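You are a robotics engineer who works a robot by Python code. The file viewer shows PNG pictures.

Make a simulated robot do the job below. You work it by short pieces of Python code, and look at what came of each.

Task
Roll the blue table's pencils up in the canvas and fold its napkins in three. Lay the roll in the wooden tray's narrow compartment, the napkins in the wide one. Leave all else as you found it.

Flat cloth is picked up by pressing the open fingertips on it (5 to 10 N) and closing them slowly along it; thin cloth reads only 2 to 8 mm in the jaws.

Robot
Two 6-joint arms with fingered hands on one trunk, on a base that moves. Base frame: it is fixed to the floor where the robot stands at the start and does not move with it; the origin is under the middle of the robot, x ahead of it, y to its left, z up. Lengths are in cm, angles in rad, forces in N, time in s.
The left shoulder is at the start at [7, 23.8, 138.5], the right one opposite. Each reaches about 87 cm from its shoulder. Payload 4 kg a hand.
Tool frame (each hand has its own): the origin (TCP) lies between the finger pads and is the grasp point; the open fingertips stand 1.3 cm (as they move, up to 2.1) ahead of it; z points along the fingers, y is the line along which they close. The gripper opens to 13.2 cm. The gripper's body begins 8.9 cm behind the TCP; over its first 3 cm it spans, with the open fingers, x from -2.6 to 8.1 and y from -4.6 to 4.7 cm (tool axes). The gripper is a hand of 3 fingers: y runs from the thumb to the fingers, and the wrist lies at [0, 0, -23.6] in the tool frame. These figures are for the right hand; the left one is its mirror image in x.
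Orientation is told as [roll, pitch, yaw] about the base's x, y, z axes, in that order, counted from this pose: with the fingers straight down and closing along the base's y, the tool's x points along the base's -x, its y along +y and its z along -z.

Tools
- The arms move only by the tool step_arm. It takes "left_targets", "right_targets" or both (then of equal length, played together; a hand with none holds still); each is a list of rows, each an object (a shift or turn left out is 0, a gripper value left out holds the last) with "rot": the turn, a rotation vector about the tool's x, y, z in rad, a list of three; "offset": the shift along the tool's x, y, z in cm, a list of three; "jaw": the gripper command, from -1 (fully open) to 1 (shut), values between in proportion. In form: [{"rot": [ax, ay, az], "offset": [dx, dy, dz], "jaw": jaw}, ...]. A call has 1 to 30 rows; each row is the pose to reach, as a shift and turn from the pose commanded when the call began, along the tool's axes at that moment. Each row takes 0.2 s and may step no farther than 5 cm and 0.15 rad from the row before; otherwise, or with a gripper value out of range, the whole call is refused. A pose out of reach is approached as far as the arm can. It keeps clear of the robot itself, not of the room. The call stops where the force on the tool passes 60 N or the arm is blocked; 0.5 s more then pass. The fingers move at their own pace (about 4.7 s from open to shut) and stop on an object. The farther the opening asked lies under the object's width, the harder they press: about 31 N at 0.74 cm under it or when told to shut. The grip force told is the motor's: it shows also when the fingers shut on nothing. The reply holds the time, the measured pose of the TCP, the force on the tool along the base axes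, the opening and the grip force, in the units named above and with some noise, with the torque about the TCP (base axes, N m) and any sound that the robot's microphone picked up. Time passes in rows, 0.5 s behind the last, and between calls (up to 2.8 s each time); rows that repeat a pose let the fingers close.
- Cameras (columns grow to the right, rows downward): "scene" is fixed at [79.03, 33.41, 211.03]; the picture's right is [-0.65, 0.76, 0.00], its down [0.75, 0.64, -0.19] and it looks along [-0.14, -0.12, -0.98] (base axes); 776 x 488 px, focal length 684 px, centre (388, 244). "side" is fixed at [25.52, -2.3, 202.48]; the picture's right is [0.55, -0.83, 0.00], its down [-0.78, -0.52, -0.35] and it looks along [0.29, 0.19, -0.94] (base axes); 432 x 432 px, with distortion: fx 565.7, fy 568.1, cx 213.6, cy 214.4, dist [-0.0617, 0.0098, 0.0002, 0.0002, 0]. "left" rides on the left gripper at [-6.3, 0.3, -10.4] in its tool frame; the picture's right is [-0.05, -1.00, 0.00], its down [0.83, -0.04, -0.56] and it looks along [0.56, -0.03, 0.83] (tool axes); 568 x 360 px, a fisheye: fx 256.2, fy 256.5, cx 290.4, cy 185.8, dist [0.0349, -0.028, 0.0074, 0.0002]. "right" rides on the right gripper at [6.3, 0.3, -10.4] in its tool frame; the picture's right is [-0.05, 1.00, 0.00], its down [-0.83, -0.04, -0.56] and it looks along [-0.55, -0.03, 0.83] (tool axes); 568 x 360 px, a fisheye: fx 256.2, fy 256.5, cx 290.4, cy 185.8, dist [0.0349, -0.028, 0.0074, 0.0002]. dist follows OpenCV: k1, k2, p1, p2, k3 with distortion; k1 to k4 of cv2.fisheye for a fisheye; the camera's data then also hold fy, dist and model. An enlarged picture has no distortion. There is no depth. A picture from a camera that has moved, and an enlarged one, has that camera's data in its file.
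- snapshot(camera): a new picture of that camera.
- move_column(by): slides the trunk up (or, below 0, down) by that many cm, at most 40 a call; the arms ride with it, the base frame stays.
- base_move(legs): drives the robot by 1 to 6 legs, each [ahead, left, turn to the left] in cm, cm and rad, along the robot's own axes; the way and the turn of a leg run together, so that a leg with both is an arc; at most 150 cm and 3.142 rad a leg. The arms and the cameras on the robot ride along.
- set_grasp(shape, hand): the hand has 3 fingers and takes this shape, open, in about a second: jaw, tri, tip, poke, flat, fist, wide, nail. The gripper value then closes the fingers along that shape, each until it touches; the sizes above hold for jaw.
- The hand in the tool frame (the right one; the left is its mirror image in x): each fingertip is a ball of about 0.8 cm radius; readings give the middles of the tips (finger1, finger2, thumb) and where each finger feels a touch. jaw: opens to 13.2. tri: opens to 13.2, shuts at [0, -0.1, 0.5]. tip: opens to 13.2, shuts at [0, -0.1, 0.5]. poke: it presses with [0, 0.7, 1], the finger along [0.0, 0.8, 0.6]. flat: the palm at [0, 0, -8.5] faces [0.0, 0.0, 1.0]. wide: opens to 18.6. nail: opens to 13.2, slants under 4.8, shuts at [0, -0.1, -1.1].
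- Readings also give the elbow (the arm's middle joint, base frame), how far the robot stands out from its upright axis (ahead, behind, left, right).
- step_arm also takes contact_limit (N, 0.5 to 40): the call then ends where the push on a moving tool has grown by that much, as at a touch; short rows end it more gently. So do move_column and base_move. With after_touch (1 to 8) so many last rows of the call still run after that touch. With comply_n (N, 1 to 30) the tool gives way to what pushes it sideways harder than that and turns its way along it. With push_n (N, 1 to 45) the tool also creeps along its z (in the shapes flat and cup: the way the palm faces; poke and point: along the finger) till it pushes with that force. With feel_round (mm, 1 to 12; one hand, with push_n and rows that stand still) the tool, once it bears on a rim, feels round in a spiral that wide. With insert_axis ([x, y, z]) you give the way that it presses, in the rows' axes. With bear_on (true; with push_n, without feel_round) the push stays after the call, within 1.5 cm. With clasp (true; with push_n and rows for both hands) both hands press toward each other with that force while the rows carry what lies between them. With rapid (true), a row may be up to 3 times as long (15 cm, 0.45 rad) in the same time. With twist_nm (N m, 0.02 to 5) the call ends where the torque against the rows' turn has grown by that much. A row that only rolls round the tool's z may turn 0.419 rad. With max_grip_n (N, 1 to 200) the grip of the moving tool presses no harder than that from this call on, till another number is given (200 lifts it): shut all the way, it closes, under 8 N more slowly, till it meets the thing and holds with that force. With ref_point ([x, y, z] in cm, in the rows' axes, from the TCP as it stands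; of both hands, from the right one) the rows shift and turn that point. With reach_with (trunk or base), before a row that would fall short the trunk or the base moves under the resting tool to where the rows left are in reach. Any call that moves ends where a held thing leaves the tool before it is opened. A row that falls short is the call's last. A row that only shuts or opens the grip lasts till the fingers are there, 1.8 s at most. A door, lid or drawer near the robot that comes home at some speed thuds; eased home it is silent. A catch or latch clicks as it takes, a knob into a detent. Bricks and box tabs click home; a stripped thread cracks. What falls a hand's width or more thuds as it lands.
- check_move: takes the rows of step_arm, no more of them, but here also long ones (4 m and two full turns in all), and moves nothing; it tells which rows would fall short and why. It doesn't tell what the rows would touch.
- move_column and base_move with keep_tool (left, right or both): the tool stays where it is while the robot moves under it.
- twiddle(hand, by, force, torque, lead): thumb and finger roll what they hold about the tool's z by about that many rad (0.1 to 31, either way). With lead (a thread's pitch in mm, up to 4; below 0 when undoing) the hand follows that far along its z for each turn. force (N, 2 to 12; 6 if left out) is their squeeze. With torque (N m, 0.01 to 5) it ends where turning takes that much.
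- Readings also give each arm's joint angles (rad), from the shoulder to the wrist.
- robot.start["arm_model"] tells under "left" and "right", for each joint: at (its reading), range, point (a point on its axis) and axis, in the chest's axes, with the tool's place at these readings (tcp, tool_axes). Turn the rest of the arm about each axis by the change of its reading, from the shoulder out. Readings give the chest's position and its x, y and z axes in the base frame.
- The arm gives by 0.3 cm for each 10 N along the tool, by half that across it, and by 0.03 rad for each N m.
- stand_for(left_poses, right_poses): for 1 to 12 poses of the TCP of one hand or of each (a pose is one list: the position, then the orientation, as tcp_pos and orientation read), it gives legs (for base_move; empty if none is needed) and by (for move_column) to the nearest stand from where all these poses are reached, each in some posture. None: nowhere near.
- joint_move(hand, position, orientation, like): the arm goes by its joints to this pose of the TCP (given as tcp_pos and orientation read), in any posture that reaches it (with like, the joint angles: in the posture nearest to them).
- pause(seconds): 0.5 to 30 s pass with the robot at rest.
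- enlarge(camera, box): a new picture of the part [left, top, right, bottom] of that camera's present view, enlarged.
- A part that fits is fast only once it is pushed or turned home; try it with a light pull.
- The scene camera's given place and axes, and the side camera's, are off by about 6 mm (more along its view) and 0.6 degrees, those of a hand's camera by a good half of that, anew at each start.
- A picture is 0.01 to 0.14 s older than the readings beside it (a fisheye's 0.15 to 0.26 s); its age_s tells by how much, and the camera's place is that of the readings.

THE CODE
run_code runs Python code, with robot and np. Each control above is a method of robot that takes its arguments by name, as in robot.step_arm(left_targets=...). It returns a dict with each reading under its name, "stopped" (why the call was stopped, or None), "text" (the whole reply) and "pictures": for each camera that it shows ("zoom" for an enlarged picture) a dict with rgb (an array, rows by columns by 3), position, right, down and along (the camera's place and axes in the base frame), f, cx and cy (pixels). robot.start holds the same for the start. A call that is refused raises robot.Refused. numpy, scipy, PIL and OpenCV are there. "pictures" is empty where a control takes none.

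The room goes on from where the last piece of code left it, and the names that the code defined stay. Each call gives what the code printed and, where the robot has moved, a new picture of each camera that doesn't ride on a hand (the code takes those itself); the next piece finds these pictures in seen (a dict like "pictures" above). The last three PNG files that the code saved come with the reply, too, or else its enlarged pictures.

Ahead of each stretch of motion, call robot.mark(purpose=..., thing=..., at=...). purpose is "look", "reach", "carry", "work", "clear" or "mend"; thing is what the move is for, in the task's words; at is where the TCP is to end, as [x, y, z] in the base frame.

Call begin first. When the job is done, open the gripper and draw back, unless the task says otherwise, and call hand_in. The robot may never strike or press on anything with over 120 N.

Request:
begin()

```text
The code runs in /workdir/runs/start0.
time: 0.0
left_tcp_pos: [35.76, 34.06, 99.33]
left_orientation: [0.0, 0.002, 0.0]
left_ft_force: [0.0, 0.0, 0.0]
left_ft_torque: [0.0, 0.0, 0.0]
left_finger_gap: 13.19
left_gripper_force: 0.1
left_shape: jaw
left_fingertips: [[-1.15, 7.36, 0.43], [1.21, 7.46, 0.48], [0.02, -7.48, 0.39]]
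left_joint angles: [-0.119, 0.707, 0.0, 2.208, 0.761, -1.934, 1.997]
left_elbow: [7.1, 44.6, 114.0]
right_tcp_pos: [63.07, -10.97, 102.43]
right_orientation: [0.0, 0.002, 0.0]
right_ft_force: [0.0, 0.0, 0.0]
right_ft_torque: [0.0, 0.0, 0.0]
right_finger_gap: 13.19
right_gripper_force: 0.1
right_shape: jaw
right_fingertips: [[1.23, 7.43, 0.53], [-1.18, 7.38, 0.52], [0.03, -7.55, 0.39]]
right_joint angles: [0.84, -0.25, 0.0, 1.012, -0.173, -1.862, -1.433]
right_elbow: [32.1, -15.8, 120.0]
trunk travel left (down, up): [-83.1, 10.9]
robot x, y, heading: [0.12, 0.33, -0.002]
stands out: [67.0, 24.0, 52.0, 30.0]
chest position: [0.35, 0.14, 138.47]
chest axes: [[1.0, 0.0, -0.0025], [0.0, 1.0, -0.001], [0.0025, 0.001, 1.0]]
at 0 s; pictures: scene, side
```

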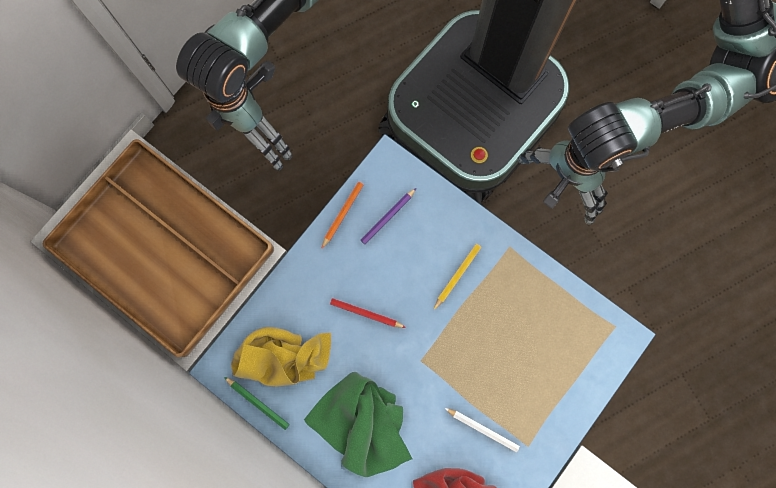

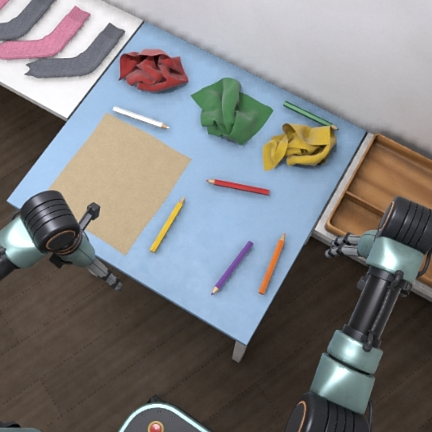

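```python
import json
st = robot.start
print(st.keys())
for k,v in st.items():
    if k not in ('pictures','text'): print(k, v)
for c,p in st['pictures'].items():
    print(c, {k:(v if k!='rgb' else v.shape) for k,v in p.items()})
from PIL import Image
for c,p in st['pictures'].items():
    im=Image.fromarray(p['rgb']); im=im.resize((im.width*2,im.height*2),Image.LANCZOS); im.save(f'{c}0.png')
```

```text
dict_keys(['stopped', 'text', 'time', 'left_tcp_pos', 'left_orientation', 'left_ft_force', 'left_ft_torque', 'left_finger_gap', 'left_gripper_force', 'left_shape', 'left_fingertips', 'left_joint angles', 'left_elbow', 'right_tcp_pos', 'right_orientation', 'right_ft_force', 'right_ft_torque', 'right_finger_gap', 'right_gripper_force', 'right_shape', 'right_fingertips', 'right_joint angles', 'right_elbow', 'trunk travel left (down, up)', 'robot x, y, heading', 'stands out', 'chest position', 'chest axes', 'pictures', 'arm_model'])
stopped None
time 0.0
left_tcp_pos [35.76, 34.06, 99.33]
left_orientation [0.0, 0.002, 0.0]
left_ft_force [0.0, 0.0, 0.0]
left_ft_torque [0.0, 0.0, 0.0]
left_finger_gap 13.19
left_gripper_force 0.1
left_shape jaw
left_fingertips [[-1.15, 7.36, 0.43], [1.21, 7.46, 0.48], [0.02, -7.48, 0.39]]
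left_joint angles [-0.119, 0.707, 0.0, 2.208, 0.761, -1.934, 1.997]
left_elbow [7.1, 44.6, 114.0]
right_tcp_pos [63.07, -10.97, 102.43]
right_orientation [0.0, 0.002, 0.0]
right_ft_force [0.0, 0.0, 0.0]
right_ft_torque [0.0, 0.0, 0.0]
right_finger_gap 13.19
right_gripper_force 0.1
right_shape jaw
right_fingertips [[1.23, 7.43, 0.53], [-1.18, 7.38, 0.52], [0.03, -7.55, 0.39]]
right_joint angles [0.84, -0.25, 0.0, 1.012, -0.173, -1.862, -1.433]
right_elbow [32.1, -15.8, 120.0]
trunk travel left (down, up) [-83.1, 10.9]
robot x, y, heading [0.12, 0.33, -0.002]
stands out [67.0, 24.0, 52.0, 30.0]
chest position [0.35, 0.14, 138.47]
chest axes [[1.0, 0.0, -0.0025], [0.0, 1.0, -0.001], [0.0025, 0.001, 1.0]]
arm_model {'left': {'at': [-0.11781, 0.70686, 0.0, 2.20837, 0.76131, -1.93382, 1.99701], 'range': [[-1.15192, 2.96706], [-0.40143, 2.56563], [0.0, 0.0], [0.03491, 2.51327], [-2.86234, 2.86234], [-2.00713, 2.00713], [-3.00197, 3.00197]], 'point': [[6.65, 16.64, 0.08], [6.65, 23.62, 0.08], [5.81, 29.88, -7.17], [6.82, 44.47, -24.45], [16.96, 42.13, -22.87], [35.2, 33.82, -15.21], [35.22, 33.83, -20.71]], 'axis': [[0.0, -1.0, -0.001], [0.9934, 0.0001, -0.1151], [0.0, 0.0, 0.0], [-0.0747, -0.7597, -0.646], [-0.8503, 0.387, -0.3567], [-0.4135, -0.9105, -0.0021], [-0.0024, -0.0012, 1.0]], 'slides': [False, False, False, False, False, False, False], 'tcp': [35.26, 33.85, -38.85], 'tool_axes': [[-1.0, 0.0001, -0.0024], [0.0001, 1.0, 0.0012], [0.0024, 0.0012, -1.0]]}, 'right': {'at': [0.83881, -0.24993, 0.0, 1.01299, -0.17349, -1.86227, -1.43274], 'range': [[-1.15192, 2.96706], [-0.40143, 2.56563], [0.0, 0.0], [0.03491, 2.51327], [-2.86234, 2.86234], [-2.00713, 2.00713], [-3.00197, 3.00197]], 'point': [[6.65, -16.93, 0.04], [6.65, -23.91, 0.04], [13.6, -21.52, -6.17], [31.8, -15.96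, -18.42], [42.15, -14.01, -18.31], [62.48, -11.21, -12.07], [62.5, -11.2, -17.57]], 'axis': [[0.0, -1.0, -0.001], [-0.6665, 0.0008, -0.7455], [0.0, 0.0, 0.0], [0.1844, -0.9687, -0.1659], [0.9478, 0.1306, 0.2909], [0.1368, -0.9906, -0.0007], [0.0035, 0.0012, -1.0]], 'slides': [False, False, False, False, False, False, False], 'tcp': [62.56, -11.18, -35.7], 'tool_axes': [[-1.0, 0.0008, -0.0035], [0.0008, 1.0, 0.0012], [0.0035, 0.0012, -1.0]]}}
scene {'position': array([ 79.03,  33.41, 211.03]), 'right': array([-0.6485,  0.7612,  0.    ]), 'down': array([ 0.7473,  0.6366, -0.1905]), 'along': array([-0.145 , -0.1236, -0.9817]), 'f': 683.9, 'cx': 388.0, 'cy': 244.0, 'age_s': 0.087, 'rgb': (488, 776, 3)}
right {'position': array([ 56.74, -10.52, 112.83]), 'right': array([ 5.400e-02,  9.985e-01, -9.000e-04]), 'down': array([ 0.8314, -0.0445,  0.5538]), 'along': array([ 0.553 , -0.0308, -0.8327]), 'f': 256.2, 'cx': 290.4, 'cy': 185.8, 'fy': 256.5, 'dist': array([ 0.0349, -0.028 ,  0.0074,  0.0002]), 'model': 'fisheye', 'age_s': 0.235, 'rgb': (360, 568, 3)}
left {'position': array([ 42.07,  34.55, 109.72]), 'right': array([ 5.060e-02, -9.988e-01,  8.000e-04]), 'down': array([-0.8291, -0.0415,  0.5575]), 'along': array([-0.5569, -0.0289, -0.8301]), 'f': 256.2, 'cx': 290.4, 'cy': 185.8, 'fy': 256.5, 'dist': array([ 0.0349, -0.028 ,  0.0074,  0.0002]), 'model': 'fisheye', 'age_s': 0.226, 'rgb': (360, 568, 3)}
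side {'position': array([ 25.52,  -2.3 , 202.48]), 'right': array([ 0.551 , -0.8345,  0.    ]), 'down': array([-0.781 , -0.5157, -0.3524]), 'along': array([ 0.294 ,  0.1942, -0.9359]), 'f': 565.7, 'cx': 213.6, 'cy': 214.4, 'fy': 568.1, 'dist': array([-0.0617,  0.0098,  0.0002,  0.0002,  0.    ]), 'model': 'radial', 'age_s': 0.042, 'rgb': (432, 432, 3)}
at 0 s; pictures: right0.png, left0.png, side0.png
```

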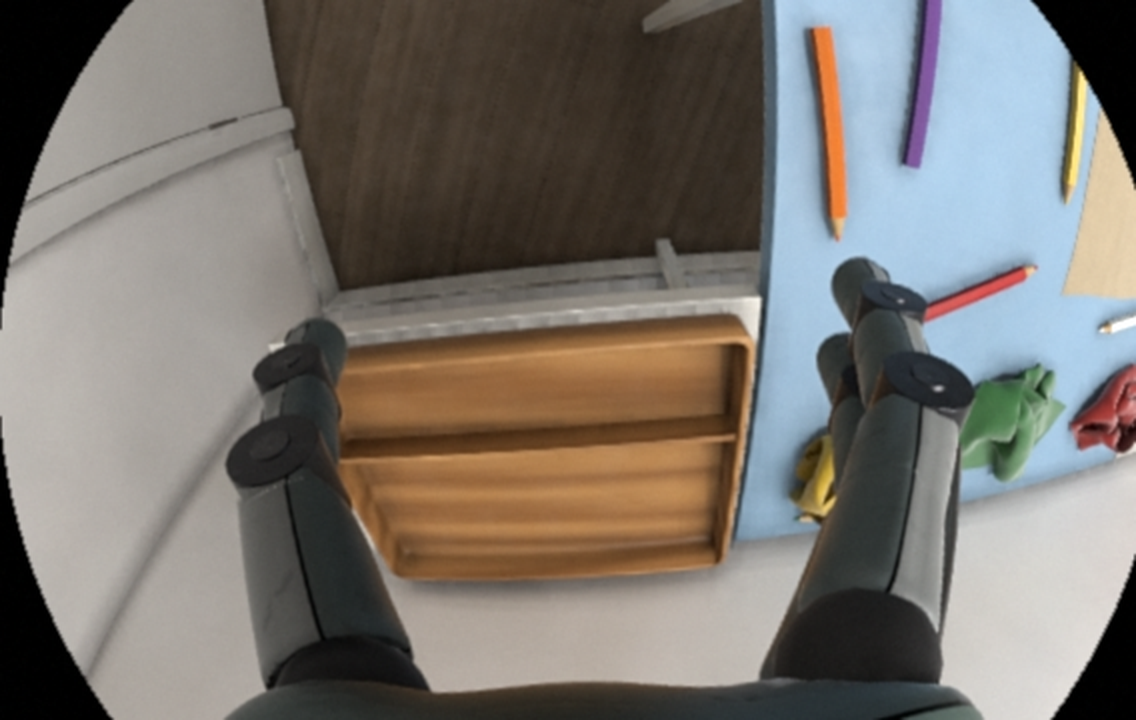

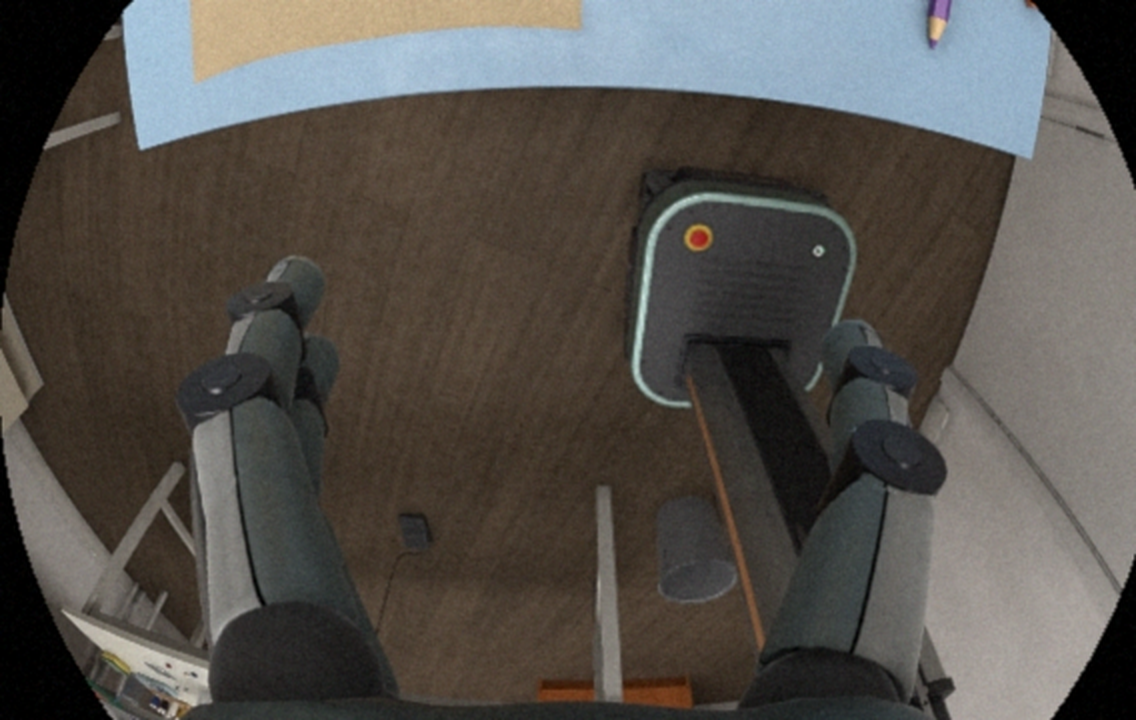

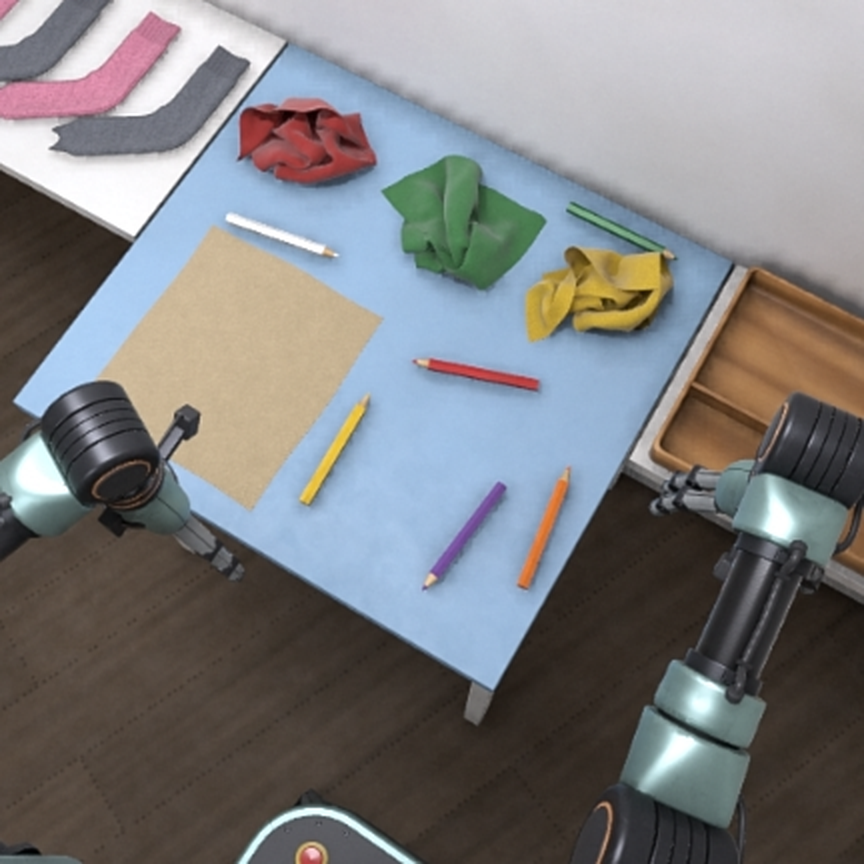

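```python
import cv2
from PIL import Image, ImageDraw
from scipy.spatial.transform import Rotation as Rot
def ray(p,u,v):
    f=p['f']; fy=p.get('fy',f); m=p.get('model')
    if m is None:
        x=(u-p['cx'])/f; y=(v-p['cy'])/fy
    else:
        K=np.array([[f,0,p['cx']],[0,fy,p['cy']],[0,0,1]],float)
        pt=np.array([[[u,v]]],float)
        if m=='fisheye':
            # own inverse
            xd=(u-p['cx'])/f; yd=(v-p['cy'])/fy; td=np.hypot(xd,yd); k=p['dist']; t=td
            for _ in range(30):
                g=t*(1+k[0]*t**2+k[1]*t**4+k[2]*t**6+k[3]*t**8)-td
                dg=1+3*k[0]*t**2+5*k[1]*t**4+7*k[2]*t**6+9*k[3]*t**8
                t-=g/dg
            s=np.sin(t)/td if td>1e-9 else 1
            d=np.array(p['right'])*xd*s+np.array(p['down'])*yd*s+np.array(p['along'])*np.cos(t)
            return np.array(p['position'],float), d/np.linalg.norm(d)
        else:
            x,y=cv2.undistortPoints(pt,K,np.array(p['dist'],float))[0,0]
    d=np.array(p['right'])*x+np.array(p['down'])*y+np.array(p['along'])
    return np.array(p['position'],float), d/np.linalg.norm(d)
def onz(p,u,v,z):
    o,d=ray(p,u,v); return o+d*(z-o[2])/d[2]
def proj(p,P):
    P=np.atleast_2d(np.array(P,float)); D=P-np.array(p['position'])
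    X=D@np.array(p['right']);Y=D@np.array(p['down']);Z=D@np.array(p['along'])
    f=p['f']; fy=p.get('fy',f); m=p.get('model')
    if m is None: x=X/Z;y=Y/Z
    elif m=='fisheye':
        r=np.hypot(X,Y); t=np.arctan2(r,Z); k=p['dist']
        td=t*(1+k[0]*t**2+k[1]*t**4+k[2]*t**6+k[3]*t**8)
        x=X/np.maximum(r,1e-9)*td;y=Y/np.maximum(r,1e-9)*td
    else:
        x=X/Z;y=Y/Z;k=p['dist'];r2=x*x+y*y
        s=1+k[0]*r2+k[1]*r2**2+k[4]*r2**3
        x,y=x*s+2*k[2]*x*y+k[3]*(r2+2*x*x), y*s+k[2]*(r2+2*y*y)+2*k[3]*x*y
    return np.stack([p['cx']+f*x,p['cy']+fy*y],-1)
def tri(obs):
    A=np.zeros((3,3));b=np.zeros(3);R=[]
    for p,u,v in obs:
        o,d=ray(p,u,v);M=np.eye(3)-np.outer(d,d);A+=M;b+=M@o;R.append((o,M))
    P=np.linalg.solve(A,b)
    return P,[round(float(np.linalg.norm(M@(P-o))),2) for o,M in R]
def ortho(p,x0,x1,y0,y1,z,ppc=10,name=None,grid=5):
    # top-down view, x up, y left
    H=int((x1-x0)*ppc);W=int((y1-y0)*ppc)
    xs=x1-(np.arange(H)+.5)/ppc; ys=y1-(np.arange(W)+.5)/ppc
    XX,YY=np.meshgrid(xs,ys,indexing='ij')
    uv=proj(p,np.stack([XX.ravel(),YY.ravel(),np.full(XX.size,z)],-1)).astype(np.float32)
    im=cv2.remap(p['rgb'],uv[:,0].reshape(H,W),uv[:,1].reshape(H,W),cv2.INTER_CUBIC)
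    if name:
        I=Image.fromarray(im).convert('RGBA');ov=Image.new('RGBA',I.size,(0,0,0,0));d=ImageDraw.Draw(ov)
        if grid:
            for x in np.arange(np.ceil(x0/grid)*grid,x1,grid):
                r=(x1-x)*ppc;d.line([(0,r),(W,r)],fill=(0,0,0,60));d.text((2,r-11),f'{x:g}',fill=(255,0,0,255))
            for y in np.arange(np.ceil(y0/grid)*grid,y1,grid):
                c=(y1-y)*ppc;d.line([(c,0),(c,H)],fill=(0,0,0,60));d.text((c+2,2),f'{y:g}',fill=(255,0,0,255))
        Image.alpha_composite(I,ov).convert('RGB').save(name)
    return im
P0=st['pictures']
sc,sd,lf,rt=P0['scene'],P0['side'],P0['left'],P0['right']
print('table corner near-right',tri([(sc,385,134),(sd,247,344.5),(lf,516,79)]))
print('table corner near-left',tri([(sc,655,335),(sd,6.5,201),(lf,70,75)]))
print('canvas c',tri([(sc,510,247),(sd,125.5,255),(lf,291,15)]))
print('canvas c',tri([(sc,421,361),(sd,191.5,160),(rt,532,147)]))
print('canvas c',tri([(sc,528,446),(sd,107,113)]))
print('canvas c',tri([(sc,616,326),(lf,98,41)]))
print('purple tip',tri([(sc,415,188.5),(sd,211.5,295),(lf,466,24)]))
print('orange tip',tri([(sc,324,247),(sd,284.5,233),(rt,419,120)]))
z=robot.enlarge(camera='scene',box=[20,110,310,390]); print(z.keys()); Z1=z['pictures']['zoom']; print({k:(v if k!='rgb' else v.shape) for k,v in Z1.items()})
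Image.fromarray(Z1['rgb']).save('z1.png')
z=robot.enlarge(camera='side',box=[40,20,360,200]); Z2=z['pictures']['zoom'];Image.fromarray(Z2['rgb']).save('z2.png')
z=robot.enlarge(camera='scene',box=[190,290,520,488]); Z3=z['pictures']['zoom'];Image.fromarray(Z3['rgb']).save('z3.png')
```

```text
table corner near-right (array([42.83588774,  1.27436111, 79.5981275 ]), [0.44, 0.61, 0.38])
table corner near-left (array([39.78441542, 66.95181392, 78.72493606]), [0.38, 0.61, 0.39])
canvas c (array([44.55485871, 34.86130902, 79.11511615]), [0.57, 0.55, 0.51])
canvas c (array([72.65135224, 35.91112969, 79.43320354]), [0.37, 0.58, 0.39])
canvas c (array([72.01765876, 61.08261443, 78.85066135]), [0.44, 0.44])
canvas c (array([43.28822763, 60.6003734 , 78.59896333]), [0.07, 0.07])
purple tip (array([47.60280606, 13.33191274, 80.05308265]), [0.4, 0.45, 0.48])
orange tip (array([68.51576678,  7.4072443 , 80.03717464]), [0.49, 0.68, 0.3])
dict_keys(['stopped', 'text', '1.74 times; it has an f, cx and cy of its own', 'pictures'])
{'position': array([ 79.03,  33.41, 211.03]), 'right': array([-0.6485,  0.7612,  0.    ]), 'down': array([ 0.7473,  0.6366, -0.1905]), 'along': array([-0.145 , -0.1236, -0.9817]), 'f': 1191.9, 'cx': 676.2, 'cy': 233.5, 'age_s': 0.087, 'rgb': (488, 776, 3)}
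at 0 s; pictures: z1.png, z2.png, z3.png
```

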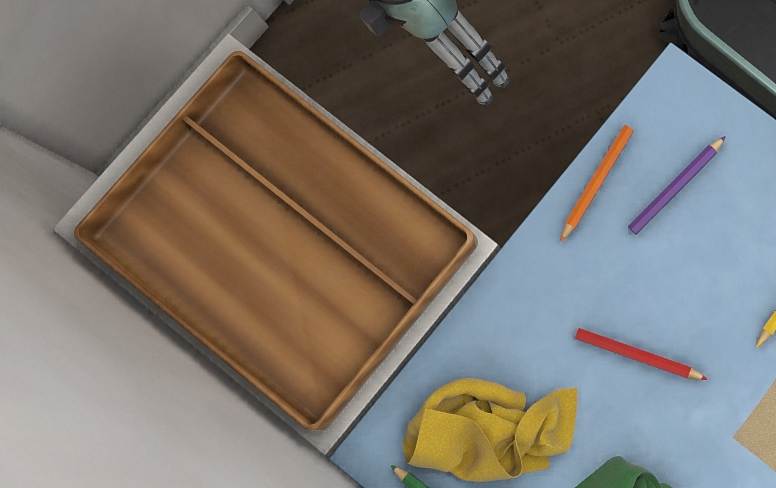

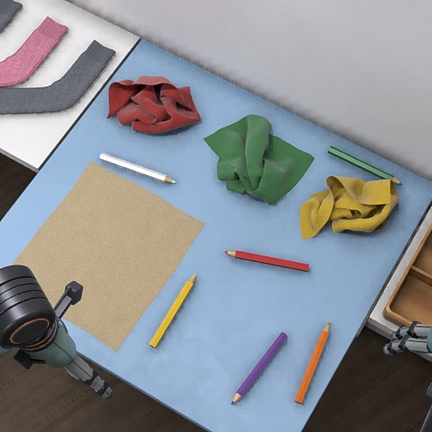

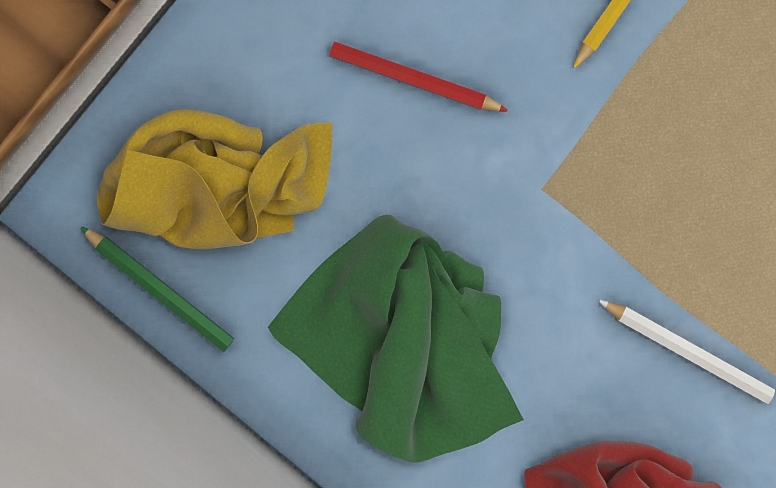

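```python
ortho(sc,35,115,-45,75,79.2,9,'o1.png')
ortho(sd,35,115,-45,75,79.2,9,'o2.png')
```

```text
at 0 s; pictures: o1.png, o2.png
```

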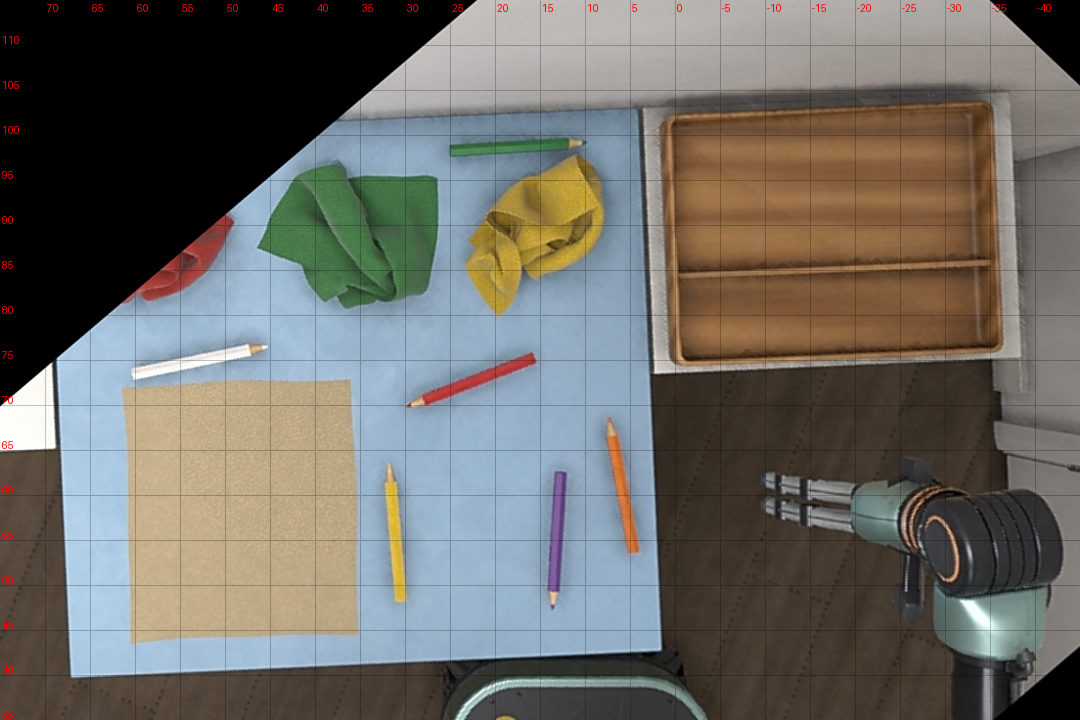

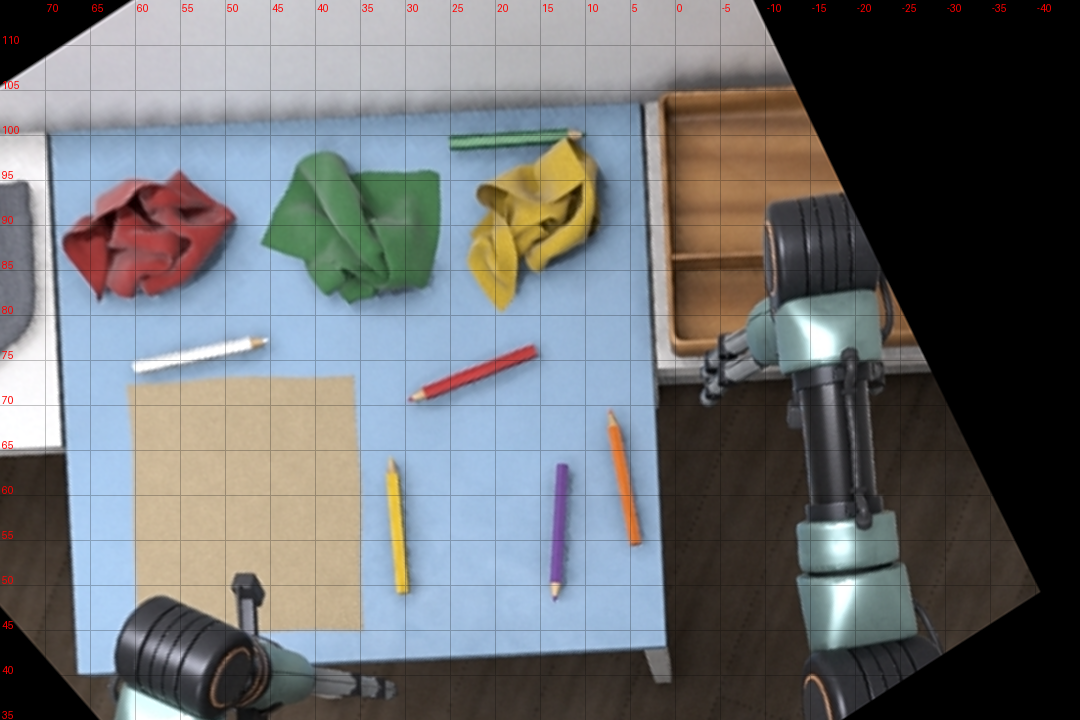

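```python
import time
def zoom(cam,P,half_cm,name=None,up=1):
    base=st['pictures'][cam] if cam in('scene','side') else robot.snapshot(camera=cam)['pictures'][cam]
    uv=proj(base,P)[0]; dist=(np.array(P)-base['position'])@base['along']
    h=half_cm*base['f']/dist
    H,W=base['rgb'].shape[:2]
    hw=h*W/H
    l,t,r,b=uv[0]-hw,uv[1]-h,uv[0]+hw,uv[1]+h
    if l<0: r-=l;l=0
    if t<0: b-=t;t=0
    if r>W: l-=r-W;r=W
    if b>H: t-=b-H;b=H
    z=robot.enlarge(camera=cam,box=[int(max(l,0)),int(max(t,0)),int(r),int(b)])['pictures']['zoom']
    if name:
        im=Image.fromarray(z['rgb'])
        if up!=1: im=im.resize((int(im.width*up),int(im.height*up)),Image.LANCZOS)
        im.save(name)
    return z
def side_by_side(ims,name):
    H=max(i.shape[0] for i in ims); W=sum(i.shape[1] for i in ims)
    o=np.zeros((H,W,3),np.uint8);x=0
    for i in ims: o[:i.shape[0],x:x+i.shape[1]]=i; x+=i.shape[1]
    Image.fromarray(o).save(name)
def up(im,k): return np.array(Image.fromarray(im).resize((int(im.shape[1]*k),int(im.shape[0]*k)),Image.LANCZOS))
N0={}
for nm,P in dict(yellow=[89,16,80.5],green=[89,36,80.5],red=[88,58,80.5]).items():
    a=zoom('scene',P,11.5); b=zoom('side',P,11.5); N0[nm]=(a,b)
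    ia=ortho(a,P[0]-12,P[0]+12,P[1]-12,P[1]+12,80.5,28,'t.png');ia=np.array(Image.open('t.png'))
    ib=ortho(b,P[0]-12,P[0]+12,P[1]-12,P[1]+12,80.5,28,'t.png');ib=np.array(Image.open('t.png'))
    side_by_side([ia,ib],f'n_{nm}.png')
for u,v in [(388,108),(480,10),(570,92),(485,190),(467,62),(520,100),(548,58)]:
    print(u,v,[onz(sc,u,v,z).round(1) for z in (20,30)])
print('estop',tri([(sc,479,155),(sd,155.5,427),(lf,349,119)]))
```

```text
388 108 [array([ 19.6, -17.2,  20. ]), array([ 22.7, -14.6,  30. ])]
480 10 [array([-22.7, -16.4,  20. ]), array([-17.3, -13.8,  30. ])]
570 92 [array([-19.3,  20.7,  20. ]), array([-14.2,  21.4,  30. ])]
485 190 [array([20.5, 20.4, 20. ]), array([23.6, 21.1, 30. ])]
467 62 [array([-6.9, -8.7, 20. ]), array([-2.4, -6.5, 30. ])]
520 100 [array([-7.7, 10.9, 20. ]), array([-3.2, 12.1, 30. ])]
548 58 [array([-23.7,   9. ,  20. ]), array([-18.3,  10.3,  30. ])]
estop (array([15.33367215, 12.58425979, 25.80946566]), [0.48, 0.89, 0.71])
at 0 s; pictures: n_green.png, t.png, n_red.png
```

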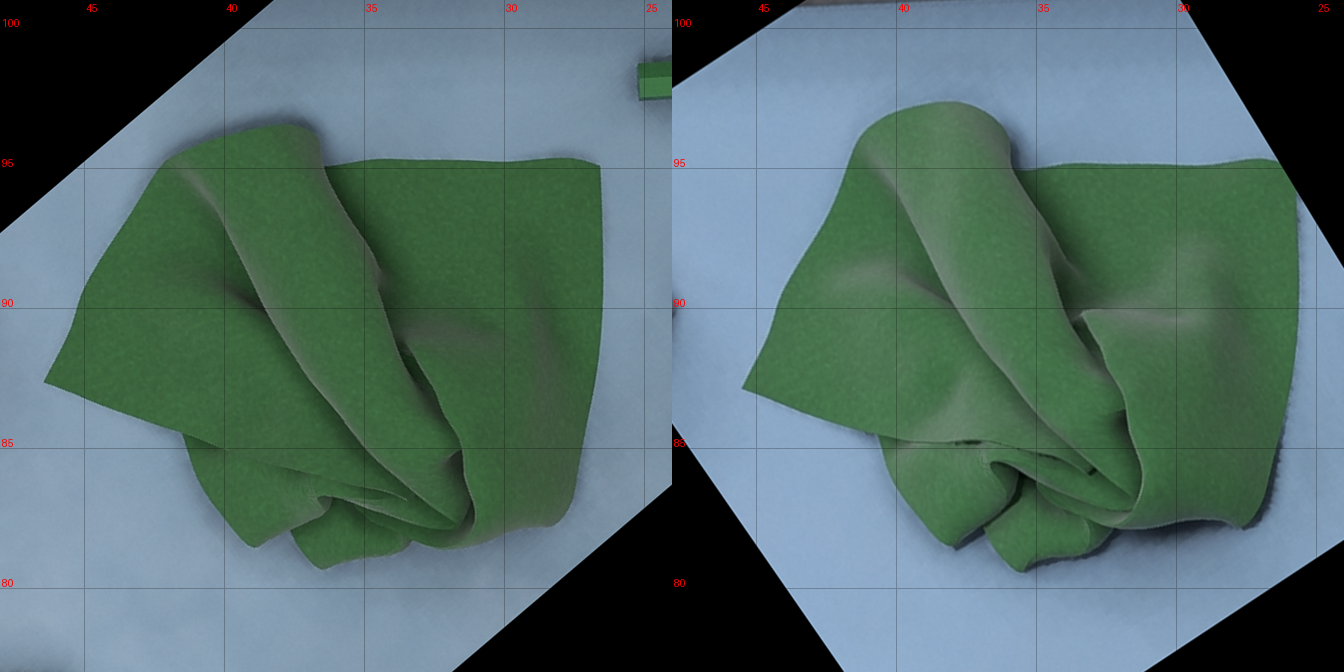

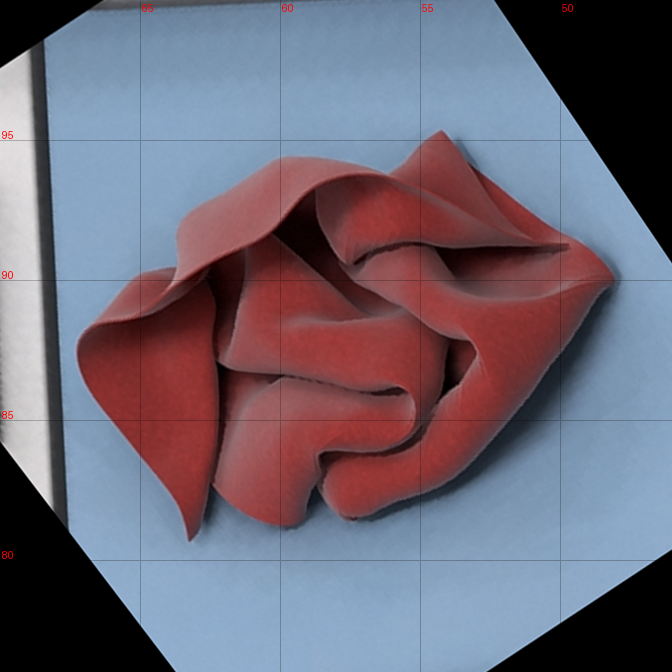

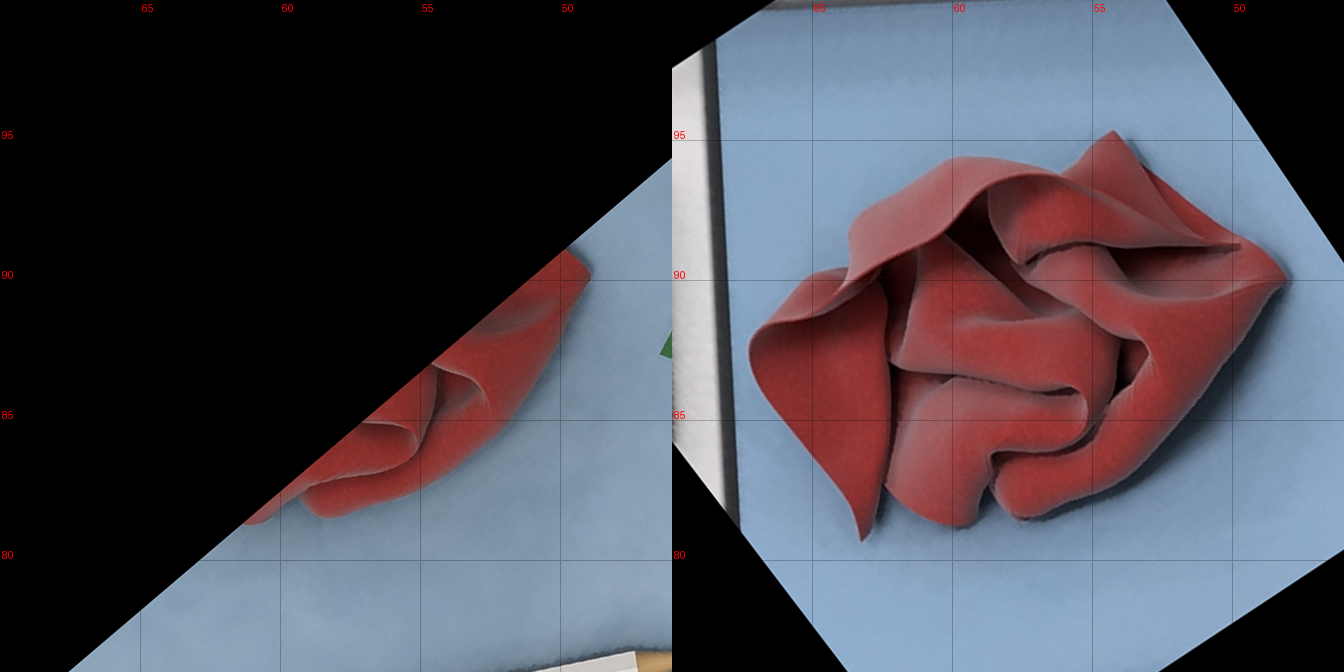

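View /workdir/runs/start0/n_yellow.png

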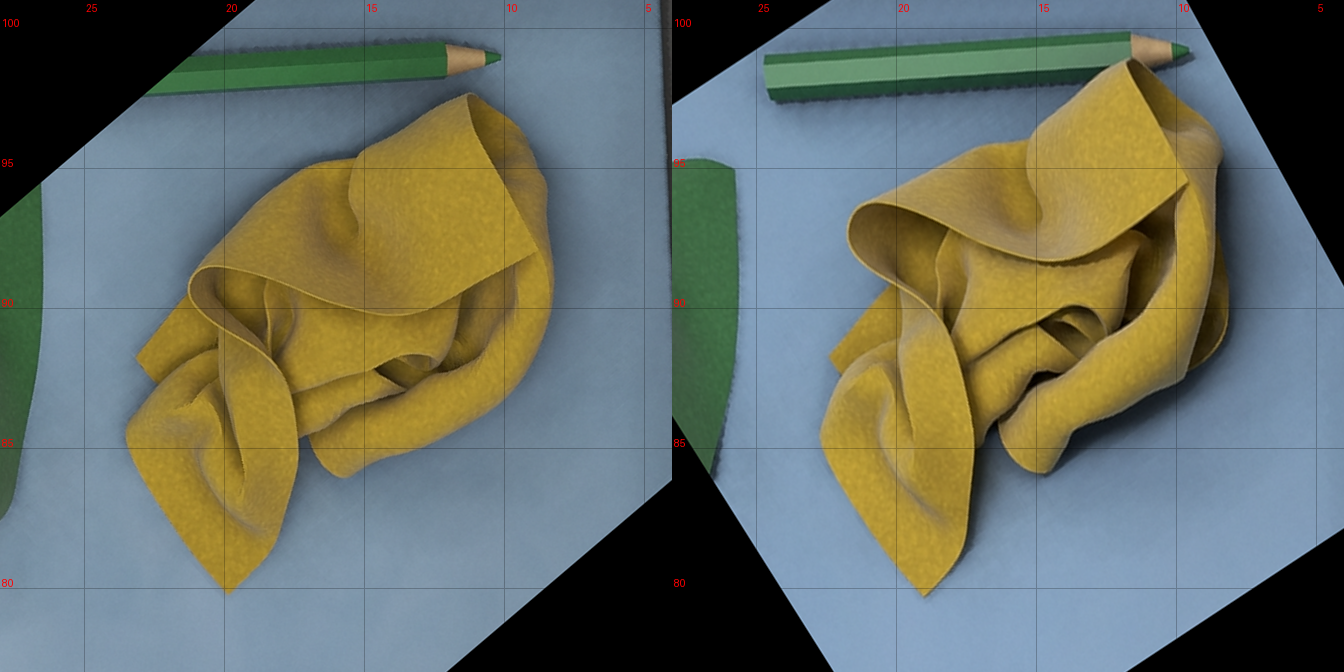

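```python
import shutil,os,importlib.util
print([ (t,shutil.which(t)) for t in ('gcc','cc','g++','clang','tcc')], os.cpu_count())
print([(m,importlib.util.find_spec(m) is not None) for m in ('numba','matplotlib','scipy')])
AM=st['arm_model']
def R_of(rpy):
    return Rot.from_euler('xyz',rpy).as_matrix()@np.diag([-1.,1,-1])
def rpy_of(R):
    return Rot.from_matrix(R@np.diag([-1.,1,-1])).as_euler('xyz')
def fk(hand,q):
    m=AM[hand]; R=np.eye(3); t=np.zeros(3); pts=[];axs=[]
    for i in range(7):
        p=np.array(m['point'][i]); a=np.array(m['axis'][i])
        pts.append(R@p+t); axs.append(R@a)
        if np.linalg.norm(a)<.5: continue
        Ri=Rot.from_rotvec(a/np.linalg.norm(a)*(q[i]-m['at'][i])).as_matrix()
        t=R@(p-Ri@p)+t; R=R@Ri
    return R@np.array(m['tcp'])+t, R@np.array(m['tool_axes']).T, np.array(pts), np.array(axs)
IDX=[0,1,3,4,5,6]
def ik(hand,p,R,q0,chest=(0.35,0.14,138.47),heading=0.,iters=60):
    Rc=Rot.from_euler('z',heading).as_matrix()
    p=Rc.T@(np.array(p,float)-np.array(chest)); R=Rc.T@R
    q=np.array(q0,float); rg=np.array(AM[hand]['range'])
    for it in range(iters):
        P,Q,pts,axs=fk(hand,q)
        e=np.r_[p-P,20*Rot.from_matrix(R@Q.T).as_rotvec()]
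        if np.linalg.norm(e)<0.02: break
        J=np.array([np.r_[np.cross(axs[i],P-pts[i]),20*axs[i]] for i in IDX]).T
        dq=J.T@np.linalg.solve(J@J.T+1.0*np.eye(6),e)
        dq*=min(1,0.4/np.abs(dq).max())
        q[IDX]+=dq; q=np.clip(q,rg[:,0],rg[:,1])
    marg=min(min(q[i]-rg[i,0],rg[i,1]-q[i]) for i in IDX)
    return q,float(np.linalg.norm(e)),float(marg),(Rc@pts.T).T+np.array(chest)
for h in ('left','right'):
    print(ik(h,st[h+'_tcp_pos'],R_of(st[h+'_orientation']),st[h+'_joint angles'])[:3])
# close stills for calibration
pts3={'tNR':[42.8,1.3,79.3],'tNL':[39.8,67,79],'tFR':[103,4,79.3],'c1':[44.5,34.9,79.2],'c2':[72.7,35.9,79.2],'c3':[72,61.1,79.2],'c4':[43.4,60.6,79.2],
 'pur':[47.6,13.3,80],'ora':[68.5,7.4,80],'red':[70,29.6,80],'whi':[76.4,45.3,80],'grn':[99.2,10,80],'yel':[63.6,31.7,80],'g1':[87.3,46.2,79.4],'g2':[95.1,26.3,79.4]}
CZ={}
for cam in ('scene','side'):
    tiles=[]
    for k,P in pts3.items():
        z=zoom(cam,P,8); CZ[cam,k]=z
        uv=proj(z,P)[0]; u0,v0=int(uv[0])-60,int(uv[1])-60
        im=Image.fromarray(z['rgb']).crop((u0,v0,u0+120,v0+120)).resize((240,240),Image.LANCZOS)
        d=ImageDraw.Draw(im); d.text((2,2),k,fill=(255,0,0)); z['off']=(u0,v0)
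        tiles.append(np.array(im))
    Image.fromarray(np.vstack([np.hstack(tiles[i*5:i*5+5]) for i in range(3)])).save(f'cal_{cam}.png')
```

```text
[('gcc', None), ('cc', None), ('g++', None), ('clang', None), ('tcc', None)] 2
[('numba', False), ('matplotlib', False), ('scipy', True)]
(array([-0.11304946,  0.69522467,  0.        ,  2.194667  ,  0.75175786,
       -1.93635767,  1.98354613]), 0.006919269794122958, 0.07077232764976449)
(array([ 0.8484784 , -0.24833631,  0.        ,  0.98471186, -0.16999599,
       -1.8493168 , -1.42906008]), 0.010215091855185628, 0.15309368685893202)
at 0 s; pictures: cal_scene.png, cal_side.png
```

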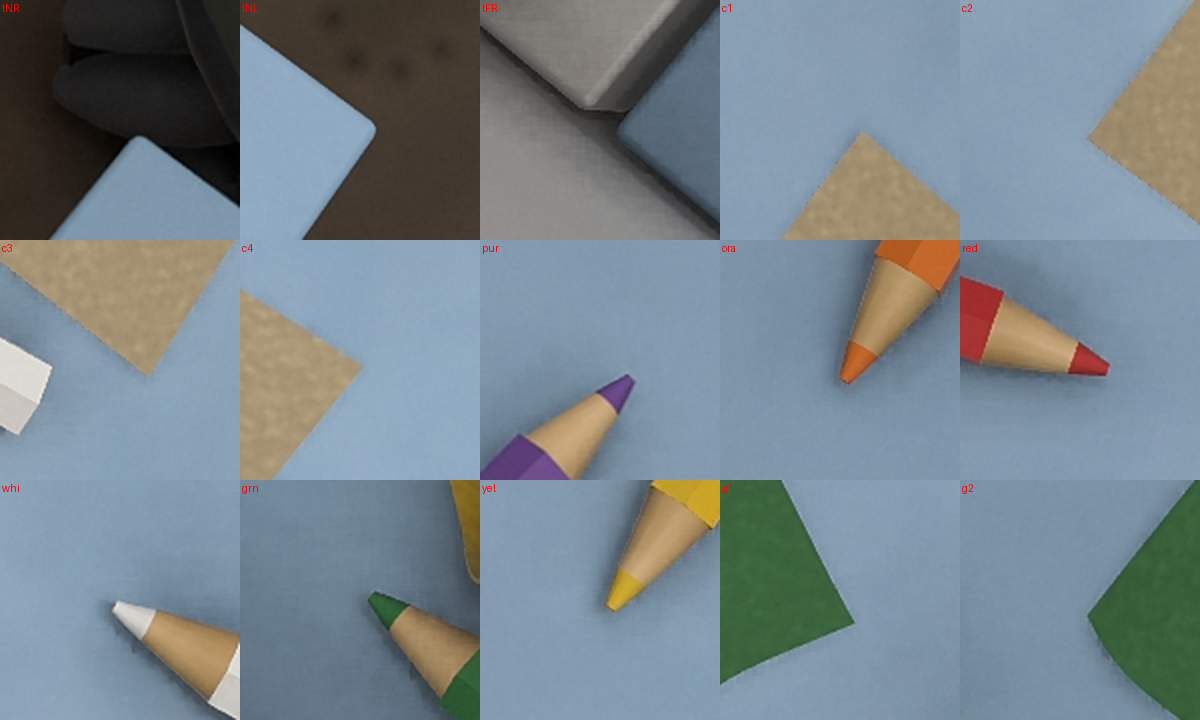

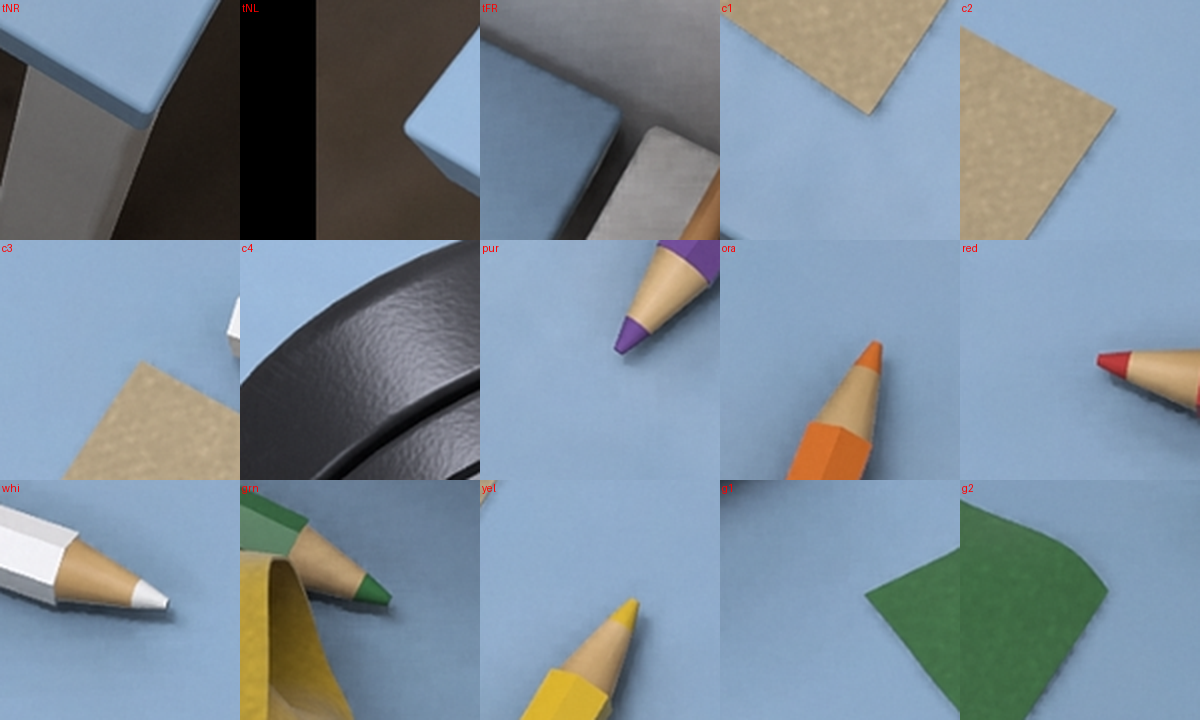

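```python
tile_obs={'scene':{'tNR':(138,133),'tNL':(379,128),'tFR':(614,131),'c1':(862,130),'c2':(1087,138),'c3':(148,377),'c4':(364,366),'pur':(631,378),'ora':(845,380),'red':(1108,369),'whi':(115,606),'grn':(372,596),'yel':(612,607),'g1':(855,623),'g2':(1087,616)},
 'side':{'tNR':(148,115),'tNL':(402,127),'tFR':(622,110),'c1':(869,116),'c2':(1117,109),'c3':(141,361),'pur':(619,350),'ora':(876,343),'red':(1099,360),'whi':(168,604),'grn':(389,601),'yel':(635,601),'g1':(864,594),'g2':(1109,591)}}
OBS=[] # (cam, picture, pointname,u,v,sigma_px)
for cam,d in tile_obs.items():
    for k,(u,v) in d.items():
        z=CZ[cam,k]; OBS.append((cam,z,k,z['off'][0]+(u%240)/2,z['off'][1]+(v%240)/2,1.0))
def tiles_for(cam,pts,half,name,size=120,scale=2,store=None):
    T=[];out={}
    for k,P in pts.items():
        z=zoom(cam,P,half); uv=proj(z,P)[0]; u0,v0=int(uv[0])-size//2,int(uv[1])-size//2
        im=Image.fromarray(z['rgb']).crop((u0,v0,u0+size,v0+size)).resize((size*scale,size*scale),Image.LANCZOS)
        d=ImageDraw.Draw(im); d.text((2,2),str(k),fill=(255,0,0)); z['off']=(u0,v0); out[k]=z
        c=((uv[0]-u0)*scale,(uv[1]-v0)*scale); d.ellipse([c[0]-2,c[1]-2,c[0]+2,c[1]+2],outline=(255,0,255))
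        T.append(np.array(im))
    while len(T)%5: T.append(np.zeros_like(T[0]))
    Image.fromarray(np.vstack([np.hstack(T[i*5:i*5+5]) for i in range(len(T)//5)])).save(name)
    return out
def tips(r,h):
    return np.array(r[h+'_tcp_pos'])+np.array(r[h+'_fingertips'])@R_of(r[h+'_orientation']).T
TL,TR=tips(st,'left'),tips(st,'right'); print(TL,TR)
ft={f'L{i}':TL[i] for i in range(3)}; ft.update({f'R{i}':TR[i] for i in range(3)})
A1=tiles_for('scene',ft,8,'ft_scene.png');A2=tiles_for('side',ft,8,'ft_side.png')
B1=tiles_for('left',{k:pts3[k] for k in('tNR','tNL','c1','c4','pur')},6,'t1.png')
B2=tiles_for('right',{k:pts3[k] for k in('tFR','c2','ora','red','whi','yel')},6,'t2.png')
Image.fromarray(np.vstack([np.array(Image.open('t1.png')),np.array(Image.open('t2.png'))])).save('t3.png')
Image.fromarray(np.vstack([np.array(Image.open('ft_scene.png')),np.array(Image.open('ft_side.png'))])).save('t4.png')
os.remove('t1.png');os.remove('t2.png');os.remove('ft_scene.png');os.remove('ft_side.png')
```

```text
[[36.9091377  41.42       98.89770086]
 [34.54904242 41.52       98.85242096]
 [35.73922004 26.58       98.94004078]] [[ 61.83894246  -3.54       101.90246106]
 [ 64.24895764  -3.59       101.90764104]
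 [ 63.03922006 -18.52       102.04006078]]
at 0 s; pictures: t3.png, t4.png
```

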